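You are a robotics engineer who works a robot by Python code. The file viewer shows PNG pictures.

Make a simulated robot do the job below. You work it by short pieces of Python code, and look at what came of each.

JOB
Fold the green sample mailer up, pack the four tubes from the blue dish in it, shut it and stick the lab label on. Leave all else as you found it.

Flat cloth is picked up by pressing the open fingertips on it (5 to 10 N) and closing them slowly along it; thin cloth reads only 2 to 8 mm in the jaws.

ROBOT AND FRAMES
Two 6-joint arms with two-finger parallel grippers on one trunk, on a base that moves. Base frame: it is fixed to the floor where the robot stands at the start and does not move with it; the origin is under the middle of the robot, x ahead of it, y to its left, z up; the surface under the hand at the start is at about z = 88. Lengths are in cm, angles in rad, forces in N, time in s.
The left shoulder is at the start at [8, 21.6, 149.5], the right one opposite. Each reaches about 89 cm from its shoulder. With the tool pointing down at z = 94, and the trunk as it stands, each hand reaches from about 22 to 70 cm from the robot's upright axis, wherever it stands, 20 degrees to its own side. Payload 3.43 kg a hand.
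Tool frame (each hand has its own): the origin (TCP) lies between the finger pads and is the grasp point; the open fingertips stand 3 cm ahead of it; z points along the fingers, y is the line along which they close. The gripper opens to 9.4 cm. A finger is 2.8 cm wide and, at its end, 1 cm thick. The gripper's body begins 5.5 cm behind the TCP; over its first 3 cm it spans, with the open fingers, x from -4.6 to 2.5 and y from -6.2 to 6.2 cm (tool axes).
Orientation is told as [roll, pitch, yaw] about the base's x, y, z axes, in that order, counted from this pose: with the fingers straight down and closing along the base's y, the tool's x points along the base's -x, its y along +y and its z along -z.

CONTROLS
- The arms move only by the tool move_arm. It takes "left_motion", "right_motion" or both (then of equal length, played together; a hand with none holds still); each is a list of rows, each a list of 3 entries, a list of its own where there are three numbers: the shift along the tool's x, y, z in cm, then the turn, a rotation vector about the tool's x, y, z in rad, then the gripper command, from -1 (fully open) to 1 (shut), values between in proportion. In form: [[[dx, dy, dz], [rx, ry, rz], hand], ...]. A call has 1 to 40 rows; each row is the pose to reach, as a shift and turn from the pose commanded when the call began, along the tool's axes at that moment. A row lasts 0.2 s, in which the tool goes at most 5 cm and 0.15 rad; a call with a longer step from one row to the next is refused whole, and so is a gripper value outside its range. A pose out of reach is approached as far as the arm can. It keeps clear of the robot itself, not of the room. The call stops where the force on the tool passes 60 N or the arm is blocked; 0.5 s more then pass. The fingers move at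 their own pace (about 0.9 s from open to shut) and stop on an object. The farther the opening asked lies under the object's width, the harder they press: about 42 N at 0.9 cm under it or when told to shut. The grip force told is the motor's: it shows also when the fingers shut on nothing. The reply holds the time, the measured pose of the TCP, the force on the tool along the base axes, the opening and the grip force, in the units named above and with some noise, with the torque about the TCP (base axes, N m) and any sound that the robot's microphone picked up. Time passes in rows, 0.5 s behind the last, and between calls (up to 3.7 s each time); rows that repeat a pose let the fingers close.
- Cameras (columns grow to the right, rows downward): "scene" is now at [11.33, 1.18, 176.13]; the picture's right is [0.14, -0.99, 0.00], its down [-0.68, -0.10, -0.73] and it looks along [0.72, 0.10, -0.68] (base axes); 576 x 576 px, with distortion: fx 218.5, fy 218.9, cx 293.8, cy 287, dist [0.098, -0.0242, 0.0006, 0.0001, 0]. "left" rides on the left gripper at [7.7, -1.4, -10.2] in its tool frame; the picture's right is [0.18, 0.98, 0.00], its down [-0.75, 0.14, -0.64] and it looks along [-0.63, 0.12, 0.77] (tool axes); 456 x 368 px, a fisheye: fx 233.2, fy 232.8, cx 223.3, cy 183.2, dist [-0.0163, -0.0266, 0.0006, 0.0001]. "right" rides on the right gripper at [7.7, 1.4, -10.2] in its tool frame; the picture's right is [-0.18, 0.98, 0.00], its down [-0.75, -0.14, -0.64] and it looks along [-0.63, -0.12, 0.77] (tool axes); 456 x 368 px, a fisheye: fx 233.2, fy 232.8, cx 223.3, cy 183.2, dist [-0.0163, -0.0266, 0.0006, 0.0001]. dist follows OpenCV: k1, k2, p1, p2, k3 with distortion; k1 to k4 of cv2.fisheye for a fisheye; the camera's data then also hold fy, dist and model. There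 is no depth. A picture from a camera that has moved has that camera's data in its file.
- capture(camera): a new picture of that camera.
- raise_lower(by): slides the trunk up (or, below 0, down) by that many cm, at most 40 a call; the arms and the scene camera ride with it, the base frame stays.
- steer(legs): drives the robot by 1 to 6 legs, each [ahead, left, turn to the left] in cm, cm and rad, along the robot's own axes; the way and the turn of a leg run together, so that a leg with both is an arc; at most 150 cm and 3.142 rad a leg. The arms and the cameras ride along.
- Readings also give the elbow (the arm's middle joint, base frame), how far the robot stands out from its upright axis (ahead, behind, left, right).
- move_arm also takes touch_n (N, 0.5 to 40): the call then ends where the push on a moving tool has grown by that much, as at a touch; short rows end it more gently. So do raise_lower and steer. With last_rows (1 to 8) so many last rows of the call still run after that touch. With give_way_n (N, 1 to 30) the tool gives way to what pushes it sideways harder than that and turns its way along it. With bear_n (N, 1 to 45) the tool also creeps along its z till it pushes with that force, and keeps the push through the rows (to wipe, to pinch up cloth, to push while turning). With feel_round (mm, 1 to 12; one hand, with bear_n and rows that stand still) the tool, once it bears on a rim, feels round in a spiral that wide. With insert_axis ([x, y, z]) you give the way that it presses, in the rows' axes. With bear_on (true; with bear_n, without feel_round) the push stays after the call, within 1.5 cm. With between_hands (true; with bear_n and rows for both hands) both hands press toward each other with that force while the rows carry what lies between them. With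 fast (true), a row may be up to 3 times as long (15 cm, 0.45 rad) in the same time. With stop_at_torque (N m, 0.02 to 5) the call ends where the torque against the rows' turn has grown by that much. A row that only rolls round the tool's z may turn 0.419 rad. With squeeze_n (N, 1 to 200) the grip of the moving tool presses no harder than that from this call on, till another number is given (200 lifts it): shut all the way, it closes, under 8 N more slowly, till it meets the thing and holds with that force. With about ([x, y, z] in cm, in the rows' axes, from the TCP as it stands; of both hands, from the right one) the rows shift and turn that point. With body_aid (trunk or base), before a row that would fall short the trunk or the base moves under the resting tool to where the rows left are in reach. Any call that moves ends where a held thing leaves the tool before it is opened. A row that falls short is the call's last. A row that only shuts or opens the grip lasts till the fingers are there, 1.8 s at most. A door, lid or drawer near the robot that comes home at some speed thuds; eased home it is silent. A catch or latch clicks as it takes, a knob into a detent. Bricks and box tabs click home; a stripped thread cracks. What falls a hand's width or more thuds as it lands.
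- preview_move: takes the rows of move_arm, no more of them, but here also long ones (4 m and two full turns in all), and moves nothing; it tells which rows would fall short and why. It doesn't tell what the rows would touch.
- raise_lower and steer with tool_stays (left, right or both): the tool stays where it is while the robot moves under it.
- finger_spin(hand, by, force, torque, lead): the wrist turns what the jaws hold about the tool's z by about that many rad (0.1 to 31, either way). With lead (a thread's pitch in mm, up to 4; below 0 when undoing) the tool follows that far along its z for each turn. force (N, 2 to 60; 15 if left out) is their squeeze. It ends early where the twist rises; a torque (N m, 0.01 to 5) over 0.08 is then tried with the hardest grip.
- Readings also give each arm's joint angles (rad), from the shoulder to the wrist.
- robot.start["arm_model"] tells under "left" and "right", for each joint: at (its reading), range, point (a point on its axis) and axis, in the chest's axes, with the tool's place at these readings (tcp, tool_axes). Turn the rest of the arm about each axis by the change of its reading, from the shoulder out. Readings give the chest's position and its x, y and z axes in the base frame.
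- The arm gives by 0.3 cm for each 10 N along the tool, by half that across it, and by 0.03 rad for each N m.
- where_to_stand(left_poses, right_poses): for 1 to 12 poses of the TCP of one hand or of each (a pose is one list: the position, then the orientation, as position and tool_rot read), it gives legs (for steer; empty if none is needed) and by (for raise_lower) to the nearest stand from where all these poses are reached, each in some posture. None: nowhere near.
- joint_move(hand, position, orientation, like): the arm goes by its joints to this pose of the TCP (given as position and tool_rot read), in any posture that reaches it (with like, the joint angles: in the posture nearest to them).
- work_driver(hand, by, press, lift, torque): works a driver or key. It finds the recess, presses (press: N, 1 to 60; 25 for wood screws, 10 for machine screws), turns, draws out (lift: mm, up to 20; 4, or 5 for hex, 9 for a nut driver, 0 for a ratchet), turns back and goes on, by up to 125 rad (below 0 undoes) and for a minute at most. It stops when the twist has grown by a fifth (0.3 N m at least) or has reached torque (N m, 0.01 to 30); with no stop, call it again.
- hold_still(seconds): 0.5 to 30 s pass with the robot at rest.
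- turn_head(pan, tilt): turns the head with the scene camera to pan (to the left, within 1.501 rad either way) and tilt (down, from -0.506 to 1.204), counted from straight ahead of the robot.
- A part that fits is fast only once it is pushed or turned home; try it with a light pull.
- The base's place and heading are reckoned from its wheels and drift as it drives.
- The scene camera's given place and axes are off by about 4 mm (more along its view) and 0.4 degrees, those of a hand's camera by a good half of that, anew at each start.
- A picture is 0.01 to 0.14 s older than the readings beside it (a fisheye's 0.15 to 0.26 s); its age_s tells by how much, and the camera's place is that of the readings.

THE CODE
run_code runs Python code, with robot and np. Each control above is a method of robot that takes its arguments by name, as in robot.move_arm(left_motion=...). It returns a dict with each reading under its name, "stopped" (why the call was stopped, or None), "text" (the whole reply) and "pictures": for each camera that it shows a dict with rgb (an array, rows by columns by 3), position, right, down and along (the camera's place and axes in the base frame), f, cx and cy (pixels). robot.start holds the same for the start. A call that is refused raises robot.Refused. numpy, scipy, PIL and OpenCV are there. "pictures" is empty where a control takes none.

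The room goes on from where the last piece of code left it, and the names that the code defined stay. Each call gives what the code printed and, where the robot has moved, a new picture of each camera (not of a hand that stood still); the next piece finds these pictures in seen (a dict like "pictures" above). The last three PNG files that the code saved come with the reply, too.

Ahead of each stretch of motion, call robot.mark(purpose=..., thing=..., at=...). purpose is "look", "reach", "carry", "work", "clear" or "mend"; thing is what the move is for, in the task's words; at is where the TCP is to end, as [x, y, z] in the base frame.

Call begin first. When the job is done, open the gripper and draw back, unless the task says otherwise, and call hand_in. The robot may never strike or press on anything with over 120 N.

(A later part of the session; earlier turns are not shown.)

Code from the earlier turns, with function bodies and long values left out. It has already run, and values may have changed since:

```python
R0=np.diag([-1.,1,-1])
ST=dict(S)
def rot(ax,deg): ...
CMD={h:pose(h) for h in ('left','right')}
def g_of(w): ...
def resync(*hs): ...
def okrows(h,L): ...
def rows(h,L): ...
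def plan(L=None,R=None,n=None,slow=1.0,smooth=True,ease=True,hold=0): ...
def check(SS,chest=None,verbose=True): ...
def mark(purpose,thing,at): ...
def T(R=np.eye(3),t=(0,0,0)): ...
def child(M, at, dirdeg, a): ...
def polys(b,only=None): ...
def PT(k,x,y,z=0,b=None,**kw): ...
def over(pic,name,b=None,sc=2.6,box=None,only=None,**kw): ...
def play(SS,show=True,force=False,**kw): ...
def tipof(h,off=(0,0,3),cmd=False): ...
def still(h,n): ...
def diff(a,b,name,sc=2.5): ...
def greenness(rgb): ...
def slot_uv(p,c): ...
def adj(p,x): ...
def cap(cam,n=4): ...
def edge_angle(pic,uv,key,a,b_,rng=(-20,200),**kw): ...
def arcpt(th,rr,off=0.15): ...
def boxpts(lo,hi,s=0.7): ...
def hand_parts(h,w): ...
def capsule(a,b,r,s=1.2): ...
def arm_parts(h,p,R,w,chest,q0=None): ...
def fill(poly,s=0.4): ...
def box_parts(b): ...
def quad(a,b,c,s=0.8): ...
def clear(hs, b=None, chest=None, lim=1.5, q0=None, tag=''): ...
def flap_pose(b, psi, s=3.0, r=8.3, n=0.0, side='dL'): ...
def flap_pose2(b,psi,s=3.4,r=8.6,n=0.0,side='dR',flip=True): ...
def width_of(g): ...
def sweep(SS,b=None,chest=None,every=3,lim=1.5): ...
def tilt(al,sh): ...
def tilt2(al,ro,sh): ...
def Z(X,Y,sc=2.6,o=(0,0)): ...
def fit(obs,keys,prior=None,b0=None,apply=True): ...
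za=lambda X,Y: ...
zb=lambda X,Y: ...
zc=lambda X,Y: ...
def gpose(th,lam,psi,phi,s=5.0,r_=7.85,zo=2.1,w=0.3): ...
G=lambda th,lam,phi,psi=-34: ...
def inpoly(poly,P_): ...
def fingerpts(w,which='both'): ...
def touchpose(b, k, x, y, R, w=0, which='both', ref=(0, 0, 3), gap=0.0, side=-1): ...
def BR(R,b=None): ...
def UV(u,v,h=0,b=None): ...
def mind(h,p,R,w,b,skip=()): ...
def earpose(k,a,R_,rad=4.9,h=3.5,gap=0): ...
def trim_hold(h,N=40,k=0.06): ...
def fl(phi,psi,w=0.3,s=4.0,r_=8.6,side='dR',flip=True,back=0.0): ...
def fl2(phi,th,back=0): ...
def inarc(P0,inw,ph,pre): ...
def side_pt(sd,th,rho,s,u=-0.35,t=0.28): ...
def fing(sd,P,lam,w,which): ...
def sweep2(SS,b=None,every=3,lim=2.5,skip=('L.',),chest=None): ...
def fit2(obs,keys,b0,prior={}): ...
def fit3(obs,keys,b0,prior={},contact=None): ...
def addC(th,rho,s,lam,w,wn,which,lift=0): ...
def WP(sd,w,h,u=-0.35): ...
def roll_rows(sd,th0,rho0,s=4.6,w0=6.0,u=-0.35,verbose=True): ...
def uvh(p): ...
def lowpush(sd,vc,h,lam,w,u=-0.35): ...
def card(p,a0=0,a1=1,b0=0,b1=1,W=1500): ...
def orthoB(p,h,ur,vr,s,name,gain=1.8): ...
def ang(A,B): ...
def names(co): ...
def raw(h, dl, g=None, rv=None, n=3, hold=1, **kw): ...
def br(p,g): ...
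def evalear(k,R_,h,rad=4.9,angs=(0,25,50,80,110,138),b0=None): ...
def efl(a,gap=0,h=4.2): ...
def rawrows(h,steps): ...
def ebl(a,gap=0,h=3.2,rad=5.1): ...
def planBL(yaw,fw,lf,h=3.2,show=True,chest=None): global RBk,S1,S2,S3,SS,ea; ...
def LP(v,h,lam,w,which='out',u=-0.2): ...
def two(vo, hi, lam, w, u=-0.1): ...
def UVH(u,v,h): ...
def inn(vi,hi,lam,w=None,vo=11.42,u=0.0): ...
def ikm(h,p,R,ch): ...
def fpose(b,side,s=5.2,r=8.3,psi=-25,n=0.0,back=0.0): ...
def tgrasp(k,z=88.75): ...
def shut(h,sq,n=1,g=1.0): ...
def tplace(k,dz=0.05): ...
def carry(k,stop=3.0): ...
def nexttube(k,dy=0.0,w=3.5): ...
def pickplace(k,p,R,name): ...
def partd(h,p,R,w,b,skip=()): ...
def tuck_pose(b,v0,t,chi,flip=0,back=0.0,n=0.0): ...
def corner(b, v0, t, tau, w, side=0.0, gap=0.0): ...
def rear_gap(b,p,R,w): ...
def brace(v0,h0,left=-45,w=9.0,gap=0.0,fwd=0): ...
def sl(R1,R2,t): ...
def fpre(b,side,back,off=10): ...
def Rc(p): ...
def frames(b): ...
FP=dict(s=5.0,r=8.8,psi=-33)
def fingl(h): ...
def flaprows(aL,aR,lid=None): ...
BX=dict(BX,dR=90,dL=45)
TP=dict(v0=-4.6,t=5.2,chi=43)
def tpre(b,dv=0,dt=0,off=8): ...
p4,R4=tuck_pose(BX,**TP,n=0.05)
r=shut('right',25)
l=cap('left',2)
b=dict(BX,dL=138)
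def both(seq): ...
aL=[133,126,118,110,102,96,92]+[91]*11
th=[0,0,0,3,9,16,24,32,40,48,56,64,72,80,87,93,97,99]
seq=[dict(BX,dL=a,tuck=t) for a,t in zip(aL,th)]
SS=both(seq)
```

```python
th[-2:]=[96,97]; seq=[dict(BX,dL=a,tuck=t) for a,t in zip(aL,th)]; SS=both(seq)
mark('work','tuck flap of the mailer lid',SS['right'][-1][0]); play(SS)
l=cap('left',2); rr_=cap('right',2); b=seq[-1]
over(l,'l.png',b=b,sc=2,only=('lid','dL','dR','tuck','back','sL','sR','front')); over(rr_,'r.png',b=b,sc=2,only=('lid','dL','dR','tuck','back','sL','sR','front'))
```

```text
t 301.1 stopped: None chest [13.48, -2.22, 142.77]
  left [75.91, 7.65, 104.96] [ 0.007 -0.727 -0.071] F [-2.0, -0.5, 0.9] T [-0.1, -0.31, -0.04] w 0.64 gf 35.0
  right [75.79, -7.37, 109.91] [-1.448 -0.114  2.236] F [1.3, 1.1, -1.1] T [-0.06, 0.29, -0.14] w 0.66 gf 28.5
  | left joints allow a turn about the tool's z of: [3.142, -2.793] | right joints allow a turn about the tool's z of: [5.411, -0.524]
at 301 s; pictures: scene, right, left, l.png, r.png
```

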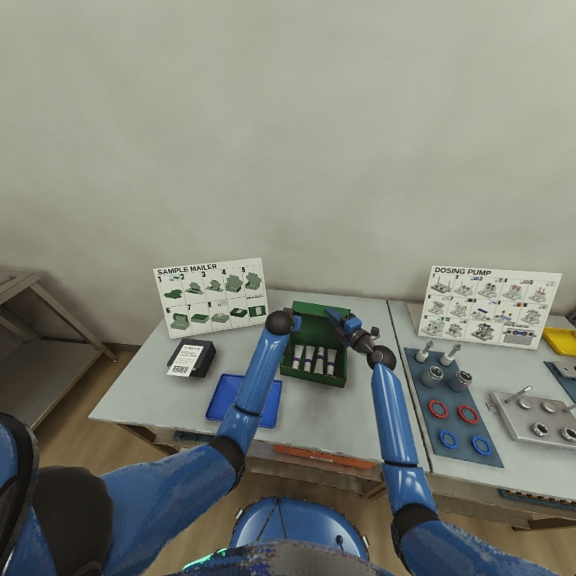

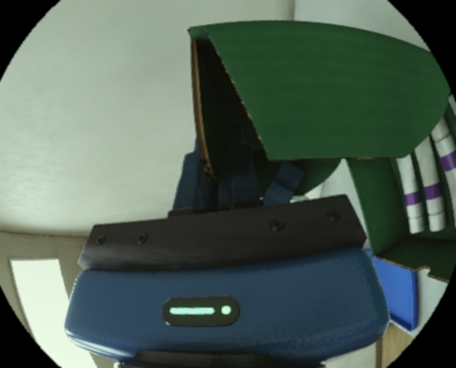

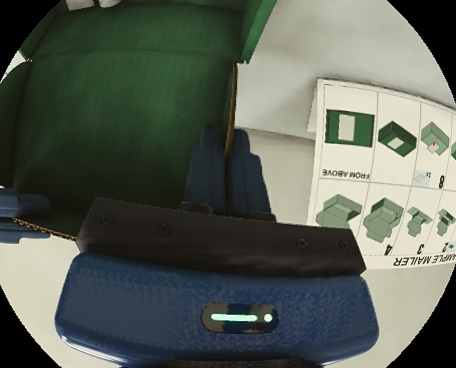

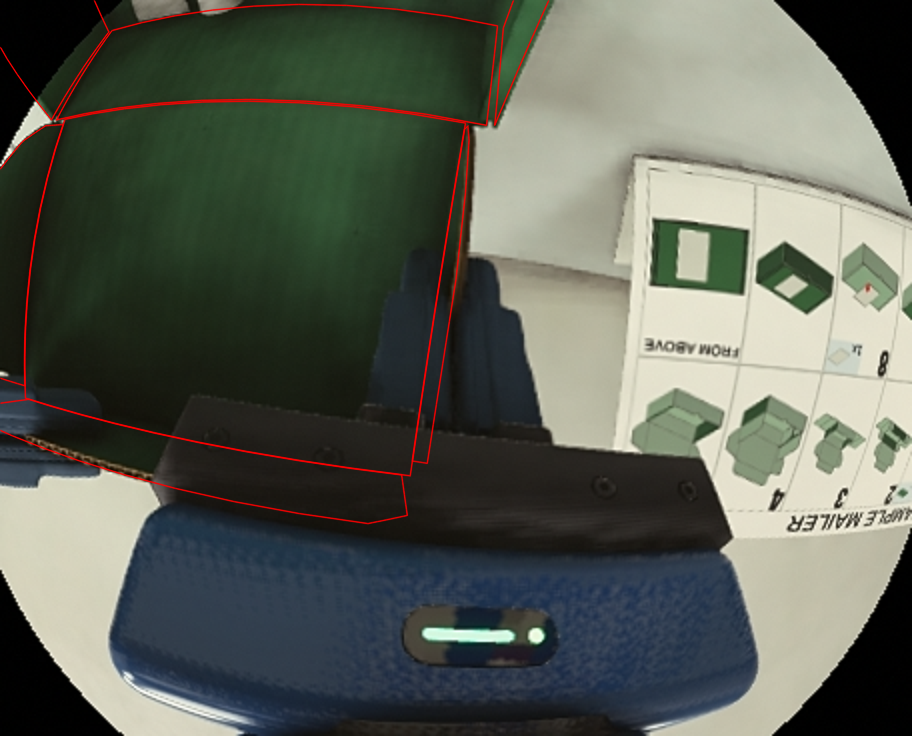

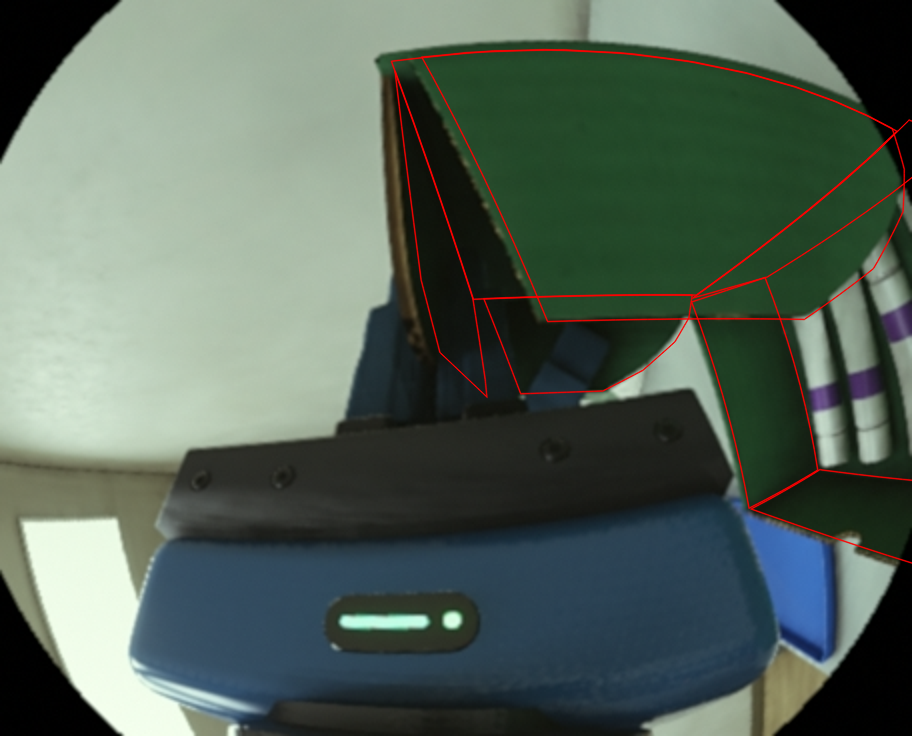

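```python
BX=dict(BX,dL=91,tuck=97)
k=np.array([0.06,0.2,0.38,0.56,0.74,0.9,0.98,1.0])
for LE in (22,26):
    seq=[dict(BX,lid=-14+(LE+14)*a,tuck=97-40*a) for a in k]
    SS=both(seq); print([okrows(h,SS[h]) for h in SS]); check(SS); sweep2(SS,lambda i:seq[i],7,4,skip=('L.f','R.f'))
```

```text
[True, True]
left rows 8 err 0.00 margin 0.66 jump 0.18 elbow 106.4 q [-0.33 -0.13  0.    1.82 -0.66 -0.43  0.68]
right rows 8 err 0.00 margin 0.53 jump 0.06 elbow 106.4 q [-0.15 -0.13  0.    2.03  0.86 -0.73 -2.23]
0 L e0.0 m0.69; R e0.0 m0.60; L.body/tuck 1.7; L.body/dL 3.5; R.body/tuck 2.1; R.body/dR 1.3; L.body/R.f- 7.2
7 L e0.0 m0.75; R e0.0 m0.53; L.body/tuck 3.0; L.body/dL 3.5; L.cam/dish 2.0; L.cam/front 3.4; L.cam/eFL 3.6; L.cam/sL 3.6; L.cam/iL 3.9; R.body/tuck 2.1; L.body/R.f+ 7.3
[True, True]
left rows 8 err 0.00 margin 0.66 jump 0.23 elbow 106.4 q [-0.34 -0.15  0.    1.77 -0.91 -0.34  0.93]
right rows 8 err 0.00 margin 0.55 jump 0.06 elbow 106.4 q [-0.16 -0.17  0.    2.02  0.96 -0.65 -2.38]
0 L e0.0 m0.70; R e0.0 m0.59; L.body/tuck 1.7; L.body/dL 3.5; R.body/tuck 2.1; R.body/dR 1.3; L.body/R.f- 7.2
7 L e0.0 m0.79; R e0.0 m0.55; L.body/tuck 3.0; L.body/dL 3.5; L.cam/table 3.7; L.cam/dish 0.7; L.cam/front 3.2; L.cam/eFL 3.4; L.cam/sL 3.4; L.cam/iL 3.7; R.body/tuck 2.1; L.body/R.f+ 7.3
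at 301 s; pictures: none, as the robot has not moved
```

```python
LE=21
seq=[dict(BX,lid=-14+(LE+14)*a,tuck=97-42*a) for a in k]; SS=both(seq)
for h in SS: SS[h]+= [(SS[h][-1][0],SS[h][-1][1],1.0 if h=='left' else g_of(3.2))]*4
mark('work','mailer lid',SS['right'][-1][0]); play(SS)
BX=seq[-1]
l=cap('left',2); rr_=cap('right',2); b=BX
over(l,'l.png',b=b,sc=2,only=('lid','dL','dR','tuck','back','sL','sR','front')); over(rr_,'r.png',b=b,sc=2,only=('lid','dL','dR','tuck','back','sL','sR','front'))
```

```text
t 303.9 stopped: None chest [13.56, -2.23, 142.81]
  left [70.42, 7.98, 101.79] [-0.002 -1.325 -0.068] F [0.2, -0.1, 0.7] T [0.02, 0.02, 0.03] w 0.64 gf 34.8
  right [67.4, -6.94, 110.44] [-1.365 -0.189  2.223] F [0.1, -0.3, 0.3] T [0.04, -0.04, -0.03] w 3.16 gf 0.0
  | left joints allow a turn about the tool's z of: [3.665, -2.269] | right joints allow a turn about the tool's z of: [5.061, -0.873]
at 304 s; pictures: scene, right, left, l.png, r.png
```

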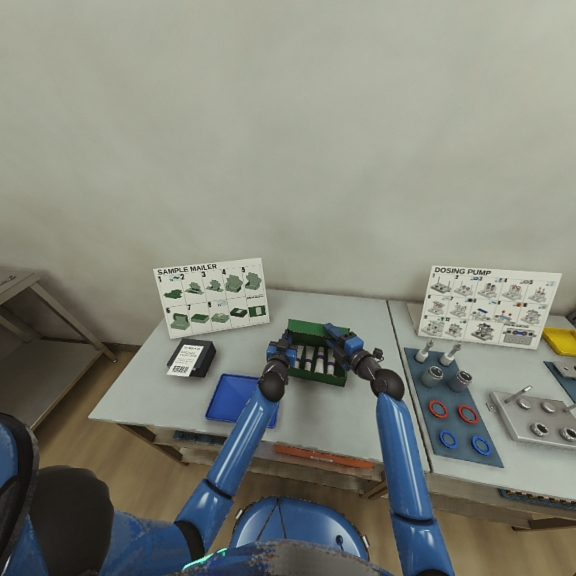

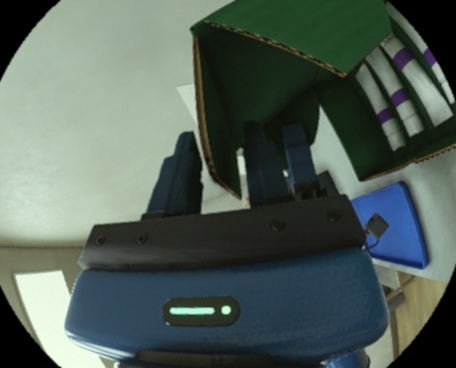

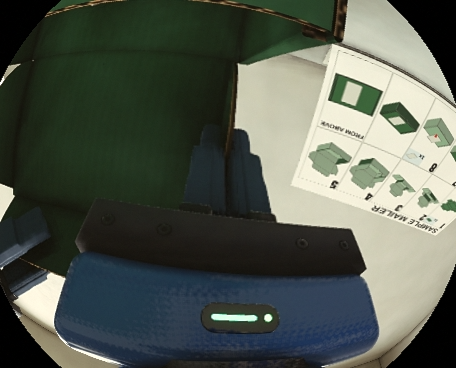

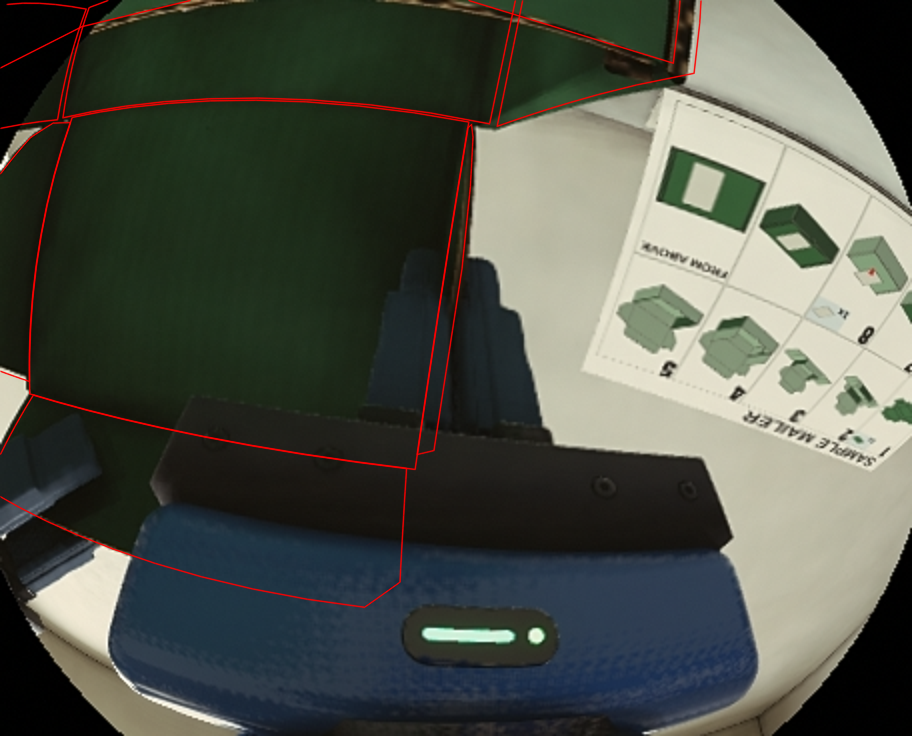

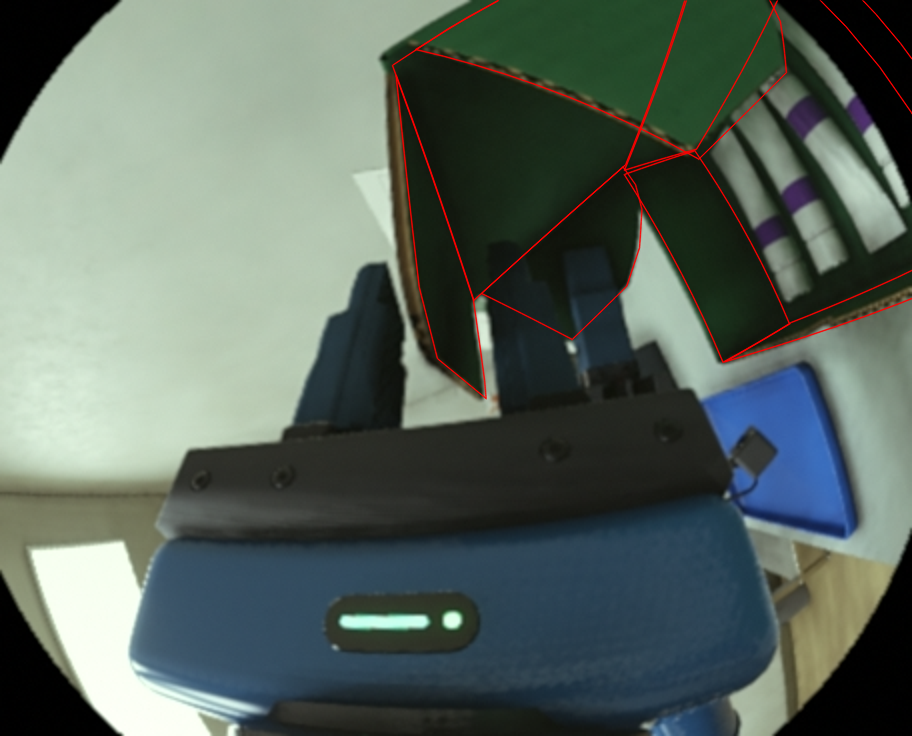

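```python
def corner(b,v0,t,tau,w,gap=0.0):
    # right hand, jaws along u; the front finger's end touches the tuck's outer face, its inner edge t from the crease
    R=BR(rot('y',-tau)@rot('z',90)@R0,b); F=frames(b)['tuck']; nout=-F[:3,2]
    yf=R[:,1]*np.sign(-R[0,1]); lift=max(0,-(yf@nout))*0.85
    c=F[:3,3]+F[:3,0]*t+F[:3,1]*v0+nout*(0.42+gap+lift)
    return c-yf*w/2-R[:,2]*3,R
V0,TAU,WC=-3.5,27,6.0
p0,R0_=CMD['right']; pc_,Rc_=corner(BX,V0,3.4,TAU,WC,gap=0.8)
p1=p0-R0_[:,2]*5.8
W=[(p1,R0_),(np.array([64.0,-10,116.5]),sl(R0_,Rc_,0.4),g_of(4.5)),(pc_+[-1.2,0,2.0],sl(R0_,Rc_,0.9),g_of(WC)),(pc_,Rc_,g_of(WC))]
SS=plan(R=W,slow=1.1); check(SS); sweep2(SS,BX,1,2.0); print(p1,pc_)
```

```text
right rows 11 err 0.00 margin 0.03 jump 0.25 elbow 106.4 q [-0.44  0.49  0.    1.92 -0.25 -1.98 -1.2 ]
0 L e0.0 m0.73; R e0.0 m0.48; R.f+/tuck 1.7; R.f-/tuck 1.5; L.body/R.f+ 7.8
1 L e0.0 m0.73; R e0.0 m0.38; R.f+/tuck 1.8; R.f-/tuck 1.4
2 L e0.0 m0.73; R e0.0 m0.29; R.f+/tuck 1.0
3 L e0.0 m0.73; R e0.0 m0.20; R.f+/tuck 1.1
4 L e0.0 m0.73; R e0.0 m0.16; R.f+/tuck 1.8
5 L e0.0 m0.73; R e0.0 m0.18; R.f+/tuck 2.0
6 L e0.0 m0.73; R e0.0 m0.25; R.f+/tuck 1.9
7 L e0.0 m0.73; R e0.0 m0.17; R.f+/tuck 2.0
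8 L e0.0 m0.73; R e0.0 m0.07
9 L e0.0 m0.73; R e0.0 m0.03; R.f+/tuck 1.7
10 L e0.0 m0.73; R e0.0 m0.03; R.f+/tuck 1.0
[ 63.01299402 -10.26656505 111.47839826] [ 70.97036608  -5.83487222 115.44343407]
at 304 s; pictures: none, as the robot has not moved
```

```python
TAU=29; pc_,Rc_=corner(BX,V0,3.4,TAU,WC,gap=0.8); p1=p0-R0_[:,2]*6.4
W=[(p1,R0_),(np.array([63.2,-10,116.5]),sl(R0_,Rc_,0.4),g_of(4.5)),(pc_+[-1.4,0,2.0],sl(R0_,Rc_,0.9),g_of(WC)),(pc_,Rc_,g_of(WC))]
SS=plan(R=W,slow=1.3); check(SS)
mark('reach','tuck flap of the mailer lid',pc_); play(SS)
rr_=cap('right',3); s=cap('scene',2)
over(rr_,'r.png',sc=2.6,box=(60,0,440,240),only=('lid','dL','dR','tuck','back','sL','sR','front'))
```

```text
right rows 13 err 0.00 margin 0.05 jump 0.24 elbow 106.4 q [-0.44  0.47  0.    1.94 -0.26 -1.95 -1.2 ]
t 306.9 stopped: None chest [13.53, -2.23, 142.81]
  left [70.37, 7.97, 101.79] [-1.000e-03 -1.325e+00 -6.700e-02] F [0.4, -0.2, 1.9] T [0.08, 0.03, 0.02] w 0.64 gf 35.0
  right [70.71, -5.82, 115.44] [-5.030e-01  1.000e-03  1.496e+00] F [-0.1, -0.1, 0.4] T [0.03, 0.01, -0.03] w 5.94 gf 0.0
  | right joints allow a turn about the tool's z of: [4.189, -1.745]
at 307 s; pictures: scene, right, r.png
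```

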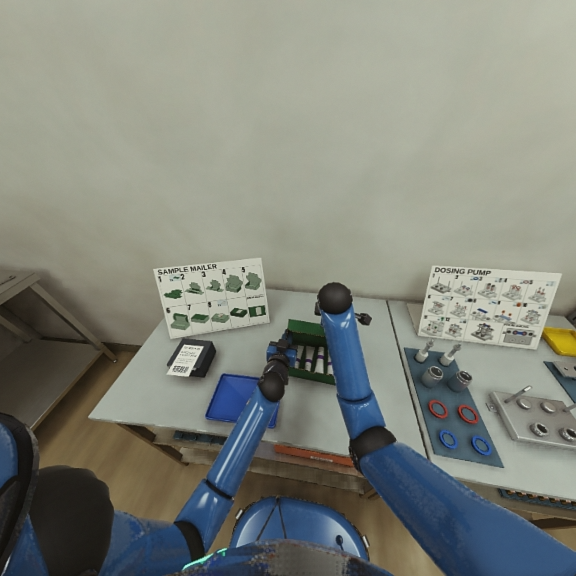

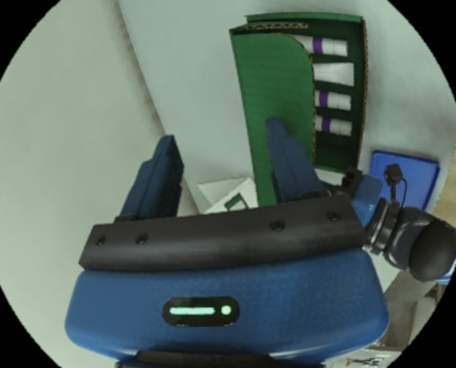

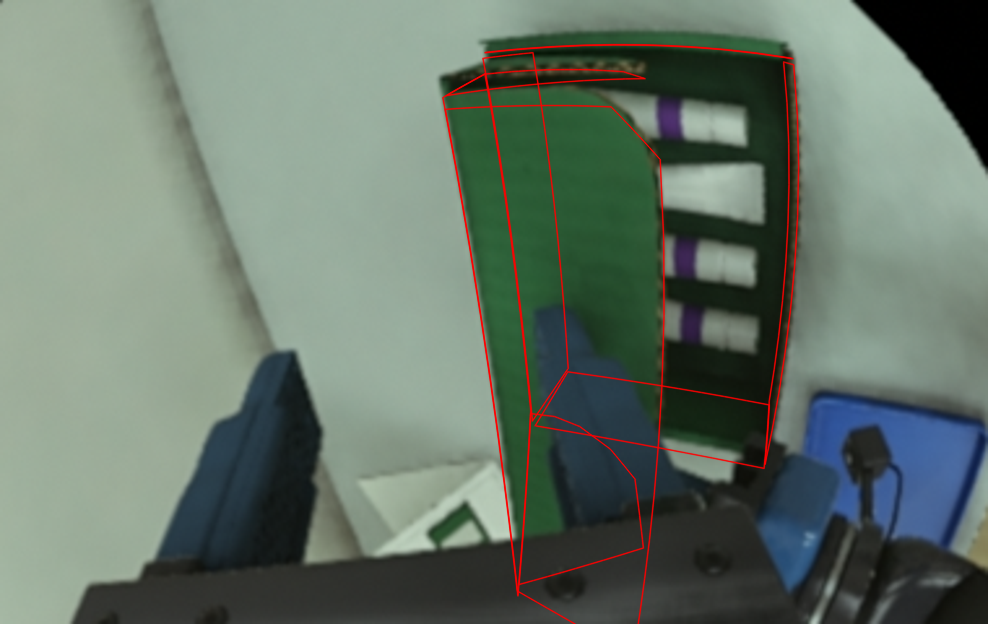

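```python
S=[(*corner(dict(BX,tuck=t),V0,3.4,TAU,WC),g_of(WC)) for t in (55,63,70,76,78)]
mark('work','tuck flap of the mailer lid',S[-1][0]); play({'right':S}); BX=dict(BX,tuck=77)
pl_,Rl_=CMD['left']; g=g_of(3.2)
mark('clear','left dust flap of the mailer lid',pl_-Rl_[:,2]*6)
play({'left':[(pl_,Rl_,g)]*4+[(pl_-Rl_[:,2]*d,Rl_,g) for d in (1,3,5.2,6)]})
l=cap('left',2); rr_=cap('right',2)
over(rr_,'r.png',sc=2.6,box=(60,0,440,240),only=('lid','dL','dR','tuck','back','sL','sR','front'))
over(l,'l.png',sc=2.6,box=(0,0,330,240),only=('lid','dL','dR','tuck','back','sL','sR','front'))
```

```text
t 308.3 stopped: None chest [13.54, -2.23, 142.81]
  left [70.39, 7.99, 101.88] [-0.003 -1.328 -0.067] F [-0.8, 0.0, -0.2] T [0.1, -0.06, -0.02] w 0.64 gf 34.6
  right [70.08, -5.95, 113.35] [-5.050e-01 -1.000e-03  1.496e+00] F [1.2, -0.4, 2.2] T [0.01, -0.03, -0.02] w 5.91 gf 0.1
  | right joints allow a turn about the tool's z of: [4.189, -1.745]
t 310.8 stopped: None chest [13.55, -2.23, 142.81]
  left [64.81, 8.62, 103.25] [-1.000e-03 -1.327e+00 -7.000e-02] F [0.1, 0.6, -0.5] T [0.01, -0.04, -0.03] w 3.23 gf 0.0
  right [70.07, -5.95, 113.36] [-5.030e-01  1.000e-03  1.496e+00] F [-0.5, 0.2, 1.3] T [0.03, 0.03, 0.04] w 5.92 gf 0.1
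  | left joints allow a turn about the tool's z of: [3.665, -2.269]
at 311 s; pictures: scene, right, left, r.png, l.png
```

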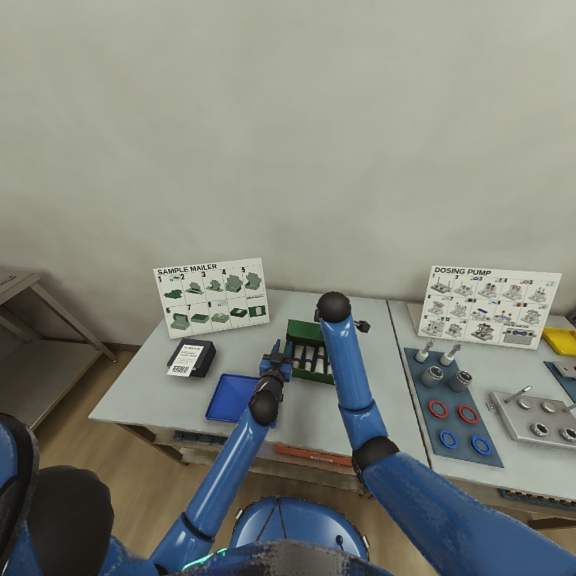

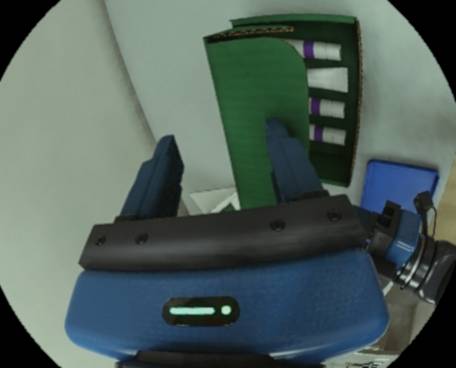

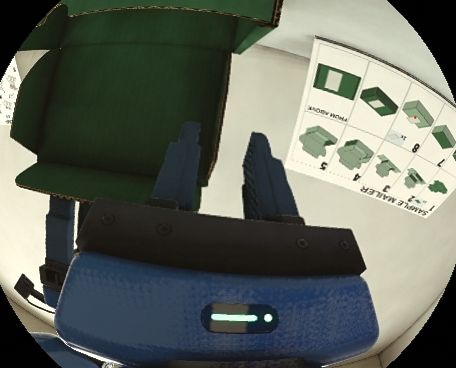

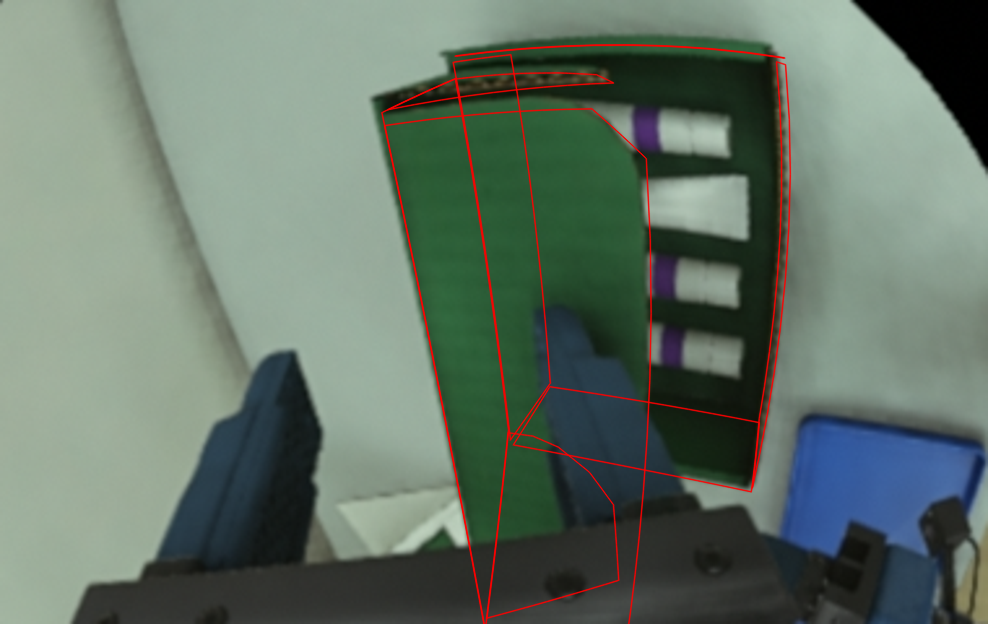

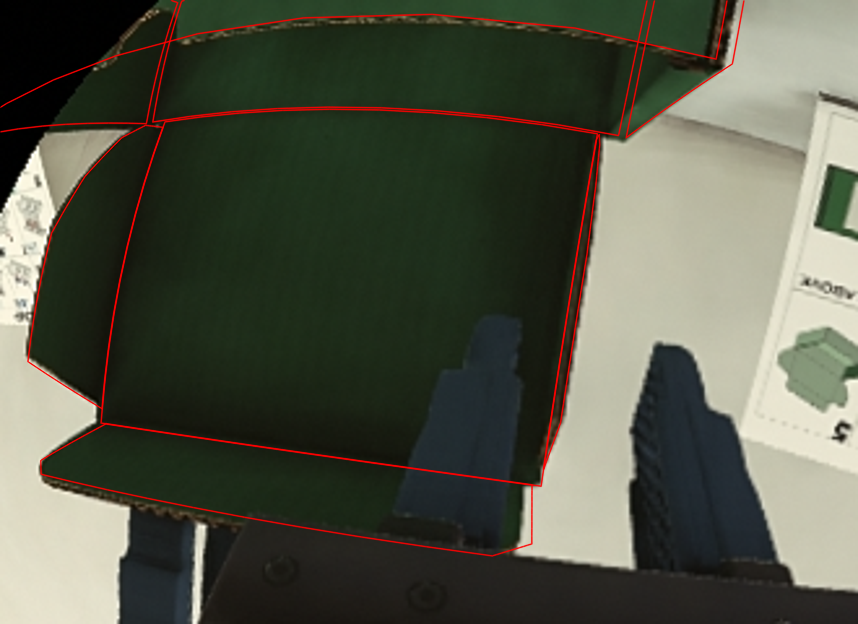

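```python
def brace(v0,h0,left=-25,w=7.0,gap=0.0,fwd=3):
    R=BR(rot('y',-fwd)@rot('x',left)@rot('z',-90)@R0); yf=R[:,1]*np.sign(-R[0,1])
    return UV(7.95+gap,v0,7.0)-yf*(w/2+1.55)+R[:,2]*((7.0-h0)/abs(R[2,2])-3),R
pb,Rb=brace(-1.5,3.5,gap=1.6); pb0,_=brace(-1.5,3.5,gap=0.1); print(pb,pb0,uvh(pb0+Rb[:,2]*3))
pl_,Rl_=CMD['left']; gb=g_of(7)
WL=[(np.array([66,16,106.5]),sl(Rl_,Rb,0.25)),(np.array([76,17,108]),sl(Rl_,Rb,0.6)),(pb-Rb[:,2]*7+[0,3,0],Rb,gb),(pb,Rb,gb)]
SS=plan(L=WL,slow=1.15); n=len(SS['left'])
a=np.clip((np.arange(n)+1-2)/(n-4),0,1); a=a*a*(3-2*a)
seq=[dict(BX,lid=21+25*x,tuck=78) for x in a]
SS['right']=[(*corner(b,V0,3.4,TAU,WC),g_of(WC)) for b in seq]
check(SS); sweep2(SS,lambda i:seq[i],2,2.5,skip=('R.f',))
for lid,th in ((46,78),(55,90),(60,104),(66,105),(72,103)):
    b=dict(BX,lid=lid,tuck=th); p,R=corner(b,V0,3.4,TAU,WC); print(lid,th,'rear',rear_gap(b,p,R,WC),'tip',uvh(PT('tuck',6.1,0,-0.28,b=b)),partd('left',pb0,Rb,7,b))
    clear({'left':(pb0,Rb,7),'right':(p,R,WC)},None,None,1)
```

```text
[84.35305719 -5.27280095 94.47949375] [82.85788887 -5.15250256 94.47949375] [13.28 -3.13  3.48]
left rows 18 err 2.02 margin 0.18 jump 0.50 elbow 106.4 q [-0.25  1.03  0.    0.22  0.46 -1.09 -1.58]
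right rows 18 err 0.00 margin 0.10 jump 0.02 elbow 108.5 q [-0.52  0.24  0.    2.03 -0.29 -1.83 -1.11]
0 L e0.0 m0.53; R e0.0 m0.10; L.f+/dL 2.5; L.f-/dL 1.4
2 L e0.0 m0.43; R e0.0 m0.11
4 L e0.0 m0.42; R e0.0 m0.11
6 L e0.0 m0.55; R e0.0 m0.11
8 L e0.0 m0.47; R e0.0 m0.13
10 L e0.0 m0.37; R e0.0 m0.15
12 L e0.0 m0.40; R e0.0 m0.17
14 L e0.0 m0.50; R e0.0 m0.18
16 L e1.6 m0.18; R e0.0 m0.18; L.f-/back 1.9; L.f-/lid 1.9; L.fore/R.body 4.4
17 L e2.0 m0.18; R e0.0 m0.18; L.f-/back 1.9; L.f-/lid 1.9; L.fore/R.body 3.7
46 78 rear (np.float64(14.0), np.float64(2.28)) tip [-7.84  0.   14.21] f/back 0.4 body/lid 2.1
 L e1.0 m0.18; R e0.0 m0.18; L.fore/R.body 3.6
55 90 rear (np.float64(12.4), np.float64(1.8)) tip [-7.91  0.   10.81] f/back 0.4 body/lid 2.4
 L e1.0 m0.18; R e0.0 m0.25; L.fore/R.body 4.1
60 104 rear (np.float64(11.1), np.float64(1.57)) tip [-6.87  0.    8.76] f/back 0.4
 L e1.0 m0.18; R e0.0 m0.30; L.fore/R.body 4.4
66 105 rear (np.float64(10.5), np.float64(1.24)) tip [-6.89  0.    7.22] f/back 0.4
 L e1.0 m0.18; R e0.0 m0.34; L.fore/R.body 4.8
72 103 rear (np.float64(10.1), np.float64(0.84)) tip [-7.06  0.    5.75] f/back 0.4
 L e1.0 m0.18; R e0.0 m0.38; L.fore/R.body 5.6
at 311 s; pictures: none, as the robot has not moved
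```

```python
CH=ST['chest position']; b=dict(BX,lid=46,tuck=78); p,R=corner(b,V0,3.4,TAU,WC)
for v0,h0,left,w,fwd in ((-1,4.5,-20,3,8),(-1,4.5,-25,3,10),(-1,4.5,-20,5,10),(-1,4.5,-25,4,6),(-1,4.5,-30,4,8),(0,4.5,-30,5,10)):
    pb0,Rb=brace(v0,h0,left,w,0.1,fwd); pb,_=brace(v0,h0,left,w,1.3,fwd)
    print(v0,h0,left,w,fwd,'%.1f'%ikm('left',pb,Rb,CH)[1],ikm('left',pb,Rb,CH)[0][3].round(2),partd('left',pb0,Rb,w,b),end=' ')
    clear({'left':(pb0,Rb,w),'right':(p,R,WC)},None,None,1)
```

```text
-1 4.5 -20 3 8 0.0 0.65 f/back 0.4 body/lid 1.2  L e0.0 m0.66; R e0.0 m0.18; L.fore/R.body 2.6
-1 4.5 -25 3 10 0.0 0.71 f/back 0.4 body/lid 0.7 cam/lid 2.2  L e0.0 m0.68; R e0.0 m0.18; L.body/R.f- 3.6
-1 4.5 -20 5 10 0.0 0.63 f/back 0.4 body/lid 1.8  L e0.0 m0.69; R e0.0 m0.18; L.fore/R.body 2.6
-1 4.5 -25 4 6 0.0 0.44 f/back 0.4 body/lid 1.4  L e0.0 m0.60; R e0.0 m0.18; L.fore/R.body 4.1
-1 4.5 -30 4 8 0.0 0.51 f/lid 0.4 body/lid 1.0 cam/lid 2.2  L e0.0 m0.64; R e0.0 m0.18; L.body/R.f- 4.9
0 4.5 -30 5 10 0.0 0.56 f/lid 0.4 body/lid 1.2  L e0.0 m0.68; R e0.0 m0.18; L.body/R.f- 5.5
at 311 s; pictures: none, as the robot has not moved
```

```python
BP=dict(v0=-0.5,h0=4.5,left=-30,w=5,fwd=9)
pb,Rb=brace(**BP,gap=1.3); pb0,_=brace(**BP,gap=0.1); gb=g_of(5)
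WL=[(np.array([66,16,106.5]),sl(Rl_,Rb,0.25)),(np.array([76,16,107]),sl(Rl_,Rb,0.62)),(pb-Rb[:,2]*6+[0.5,3,0],Rb,gb),(pb,Rb,gb)]
SS=plan(L=WL,slow=1.15); n=len(SS['left'])
a=np.clip((np.arange(n)+1-2)/(n-3),0,1); a=a*a*(3-2*a)
seq=[dict(BX,lid=21+28*x,tuck=78-2*x) for x in a]
SS['right']=[(*corner(b,V0,3.4,TAU,WC),g_of(WC)) for b in seq]
check(SS); sweep2(SS,lambda i:seq[i],2,2.5,skip=('R.f',))
```

```text
left rows 17 err 0.00 margin 0.42 jump 0.53 elbow 106.4 q [-0.21  0.89  0.    0.5   0.54 -1.21 -1.63]
right rows 17 err 0.00 margin 0.10 jump 0.02 elbow 108.3 q [-0.52  0.22  0.    2.04 -0.29 -1.82 -1.1 ]
0 L e0.0 m0.53; R e0.0 m0.10; L.f-/dL 1.4
2 L e0.0 m0.43; R e0.0 m0.11
4 L e0.0 m0.44; R e0.0 m0.11
6 L e0.0 m0.59; R e0.0 m0.11
8 L e0.0 m0.54; R e0.0 m0.13
10 L e0.0 m0.44; R e0.0 m0.15
12 L e0.0 m0.47; R e0.0 m0.17
14 L e0.0 m0.62; R e0.0 m0.19; L.f-/back 2.3; L.f-/lid 2.4; L.body/R.f- 7.9
16 L e0.0 m0.46; R e0.0 m0.19; L.f-/back 1.6; L.f-/lid 1.6; L.body/lid 2.3; L.fore/R.body 5.9
at 311 s; pictures: none, as the robot has not moved
```

```python
ds=[mind('left',SS['left'][i][0],SS['left'][i][1],width_of(SS['left'][i][2]),seq[i])[1] for i in range(n)]; print(ds)
assert min(ds)>0.9
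mark('work','mailer lid',SS['right'][-1][0]); play(SS); BX=seq[-1]
l=cap('left',3); rr_=cap('right',3)
over(rr_,'r.png',sc=2.8,box=(100,0,440,240),only=('lid','dL','dR','tuck','back','sL','sR','front'))
over(l,'l.png',sc=2.8,box=(0,0,330,240),only=('lid','dL','dR','tuck','back','sL','sR','front'))
```

```text
[np.float64(1.4), np.float64(1.6), np.float64(3.5), np.float64(4.7), np.float64(4.5), np.float64(4.1), np.float64(4.0), np.float64(4.3), np.float64(5.3), np.float64(5.7), np.float64(5.2), np.float64(4.2), np.float64(3.8), np.float64(3.0), np.float64(2.3), np.float64(1.7), np.float64(1.6)]
t 314.6 stopped: None chest [13.58, -2.23, 142.81]
  left [83.16, -3.65, 95.74] [ 0.181 -0.516 -1.747] F [-0.2, 1.4, -0.5] T [-0.01, 0.02, -0.02] w 4.92 gf 0.1
  right [64.59, -5.55, 107.64] [-5.030e-01 -1.000e-03  1.496e+00] F [0.7, -0.7, 1.8] T [0.01, 0.03, 0.01] w 5.92 gf 0.1
  | left joints allow a turn about the tool's z of: [1.222, -4.538] | right joints allow a turn about the tool's z of: [4.014, -1.745]
at 315 s; pictures: scene, right, left, r.png, l.png
```

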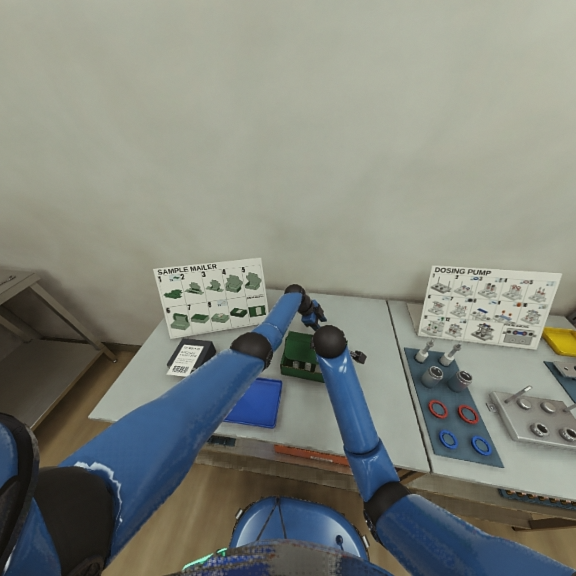

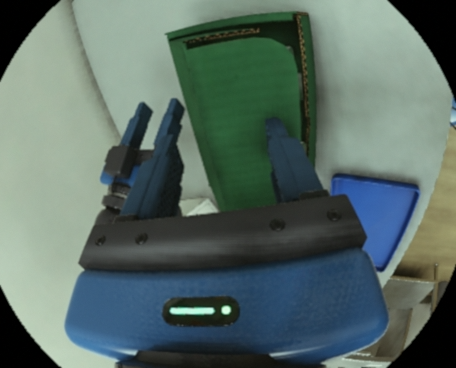

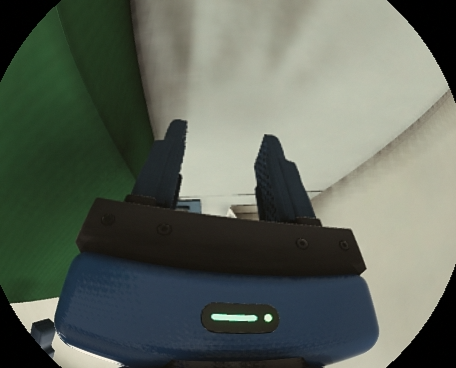

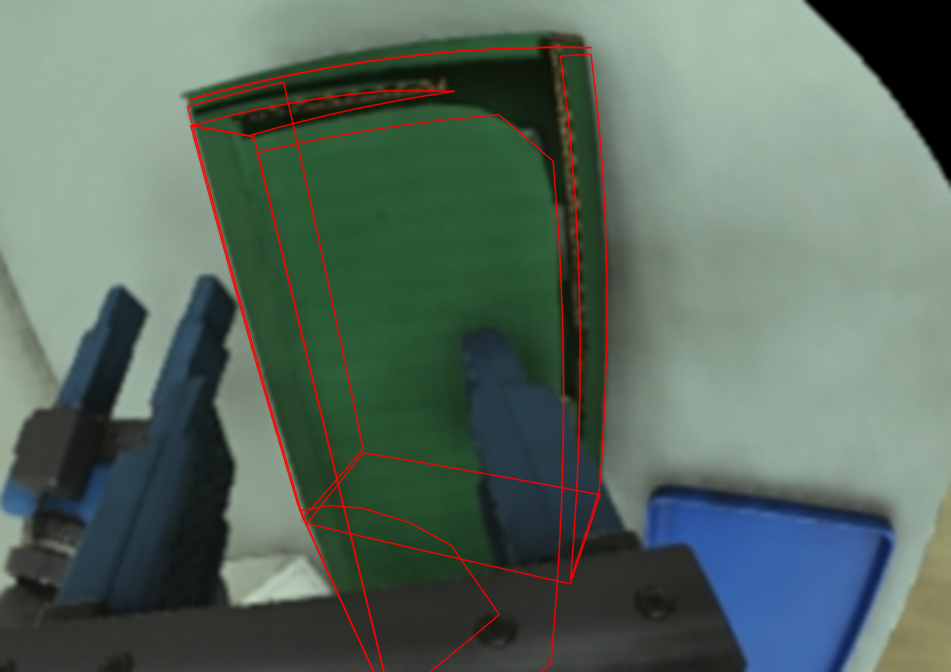

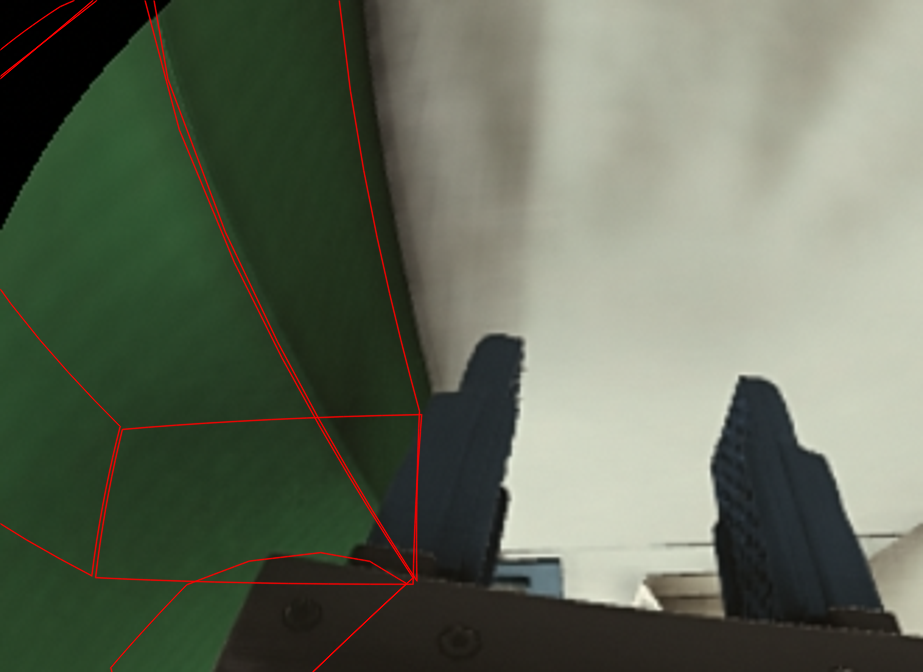

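```python
WC=5.0; gw=g_of(WC)
def cpose(lid,th,t=3.4,push=0.0):
    b=dict(BX,lid=lid,tuck=th); p,R=corner(b,V0,t,TAU,WC); return p-frames(b)['lid'][:3,0]*push,R
pb0,_=brace(**BP,gap=0.0)
SL=[(pb+(pb0-pb)*a,Rb,gb) for a in (0.4,0.8,1,1,1,1,1,1,1)]
SR=[(*cpose(l_,t_,push=ps),gw) for l_,t_,ps in ((50,76,0),(51,76,0),(52,78,0),(53,83,0.05),(54,89,0.1),(55,95,0.2),(56,100,0.3),(56.5,102,0.35),(56.5,102,0.35))]
mark('work','tuck flap of the mailer lid',SR[-1][0]); play({'left':SL,'right':SR}); BX=dict(BX,lid=56.5,tuck=102)
l=cap('left',3); rr_=cap('right',3)
over(rr_,'r.png',sc=4,box=(160,0,380,220),only=('lid','tuck','front'))
over(l,'l.png',sc=2.8,box=(0,0,330,240),only=('lid','back'))
```

```text
t 316.5 stopped: None chest [13.33, -2.21, 142.68]
  left [81.74, -3.61, 95.84] [ 0.183 -0.516 -1.747] F [1.4, 0.4, 0.8] T [-0.02, -0.01, -0.02] w 4.93 gf 0.1
  right [64.44, -5.47, 104.18] [-0.496 -0.002  1.498] F [-3.3, 0.6, 1.6] T [0.1, 0.17, 0.04] w 5.0 gf 1.2
  | left joints allow a turn about the tool's z of: [1.396, -4.538] | right joints allow a turn about the tool's z of: [4.014, -1.92]
at 317 s; pictures: scene, right, left, r.png, l.png
```

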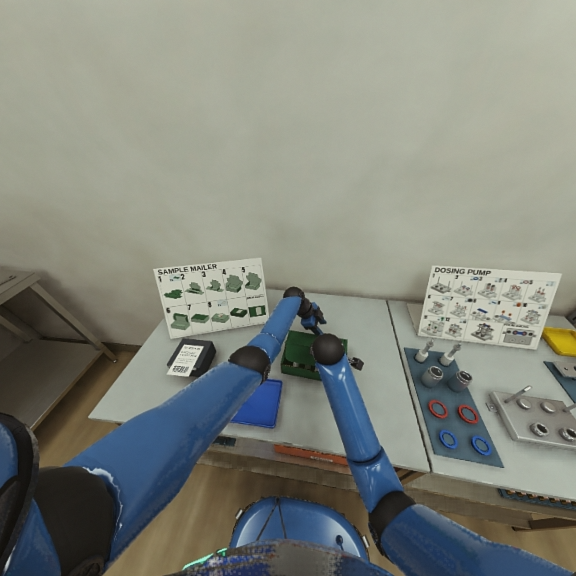

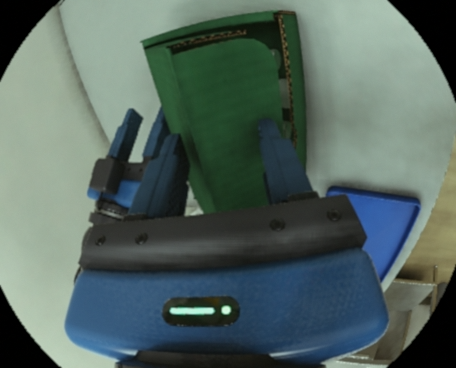

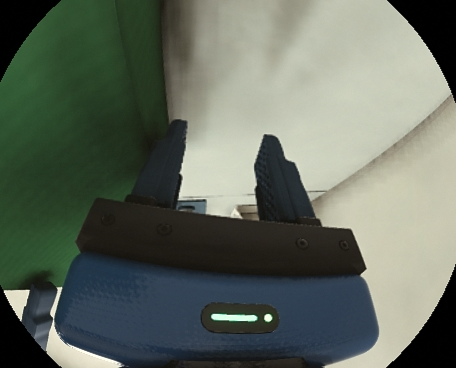

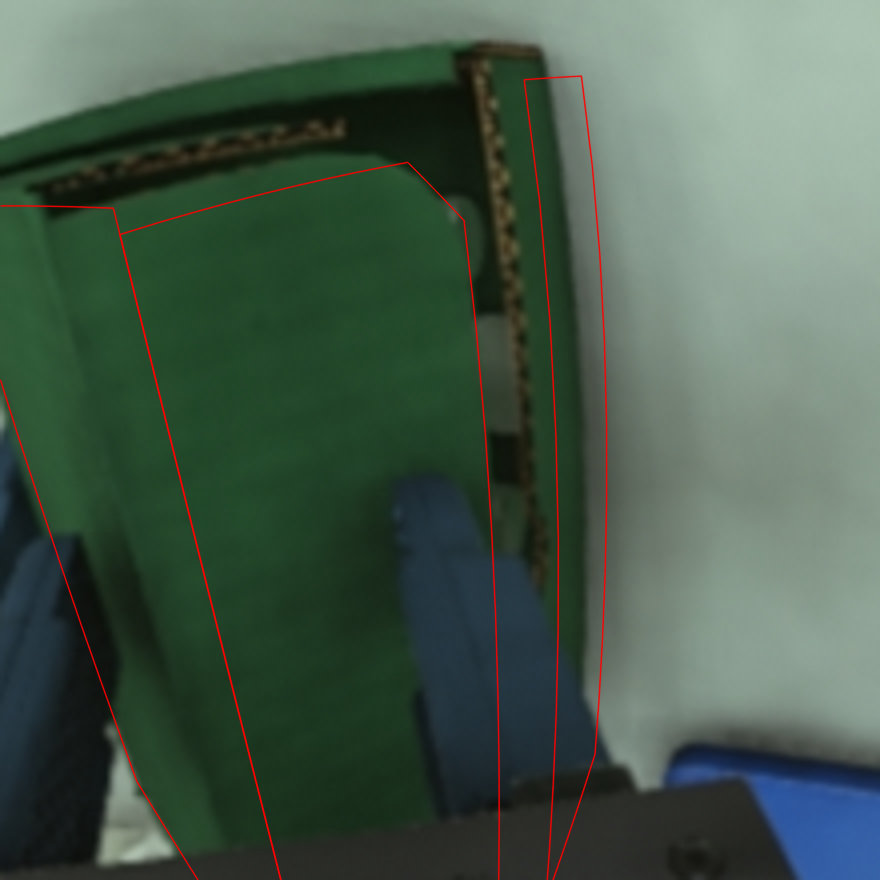

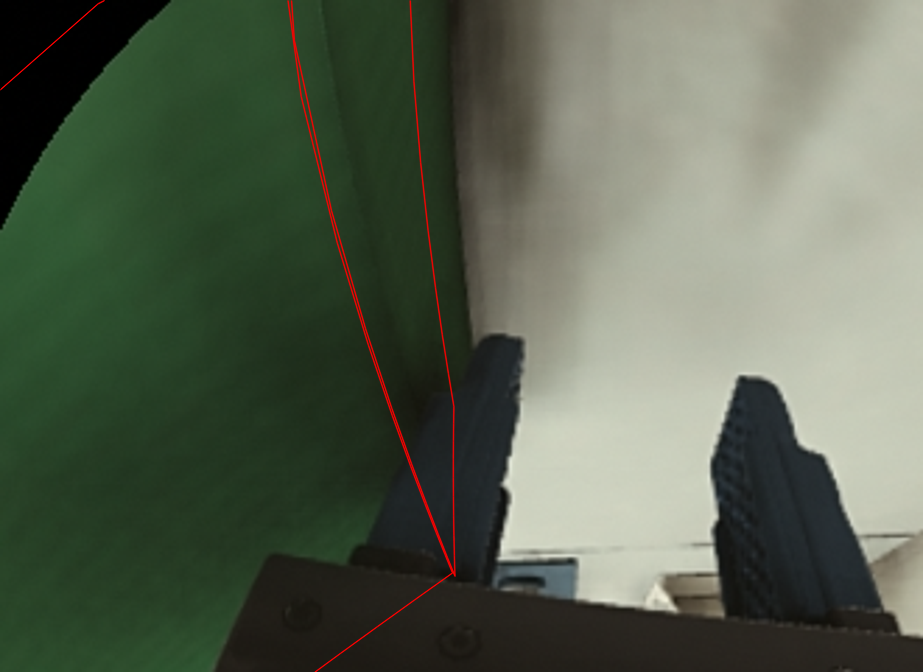

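```python
c=UV(0.45,0); BX=dict(BX,x=float(c[0]),y=float(c[1]))
SR=[(*cpose(l_,t_,push=ps),gw) for l_,t_,ps in ((57.5,101,0.3),(59.5,104,0.3),(61.5,105,0.3),(62.5,105,0.3),(62.5,105,0.3))]
play({'right':SR}); BX=dict(BX,lid=62.5,tuck=105); print(uvh(PT('tuck',6.1,0,-0.28)))
rr_=cap('right',3)
over(rr_,'r.png',sc=4,box=(160,0,380,220),only=('lid','tuck','front'))
orthoB(rr_,7.2,(-10,-2),(-13,2),60,'o.png',gain=2.0)
```

```text
t 317.6 stopped: None chest [13.34, -2.23, 142.68]
  left [81.73, -3.61, 95.83] [ 0.183 -0.516 -1.747] F [1.1, 1.0, 0.0] T [0.01, -0.02, -0.06] w 4.93 gf 0.2
  right [64.48, -5.46, 102.95] [-0.498 -0.002  1.497] F [-3.6, -1.2, 2.0] T [0.01, 0.11, 0.06] w 5.0 gf 1.4
  | right joints allow a turn about the tool's z of: [4.014, -1.92]
[-6.84  0.    8.1 ]
at 318 s; pictures: scene, right, r.png, o.png
```

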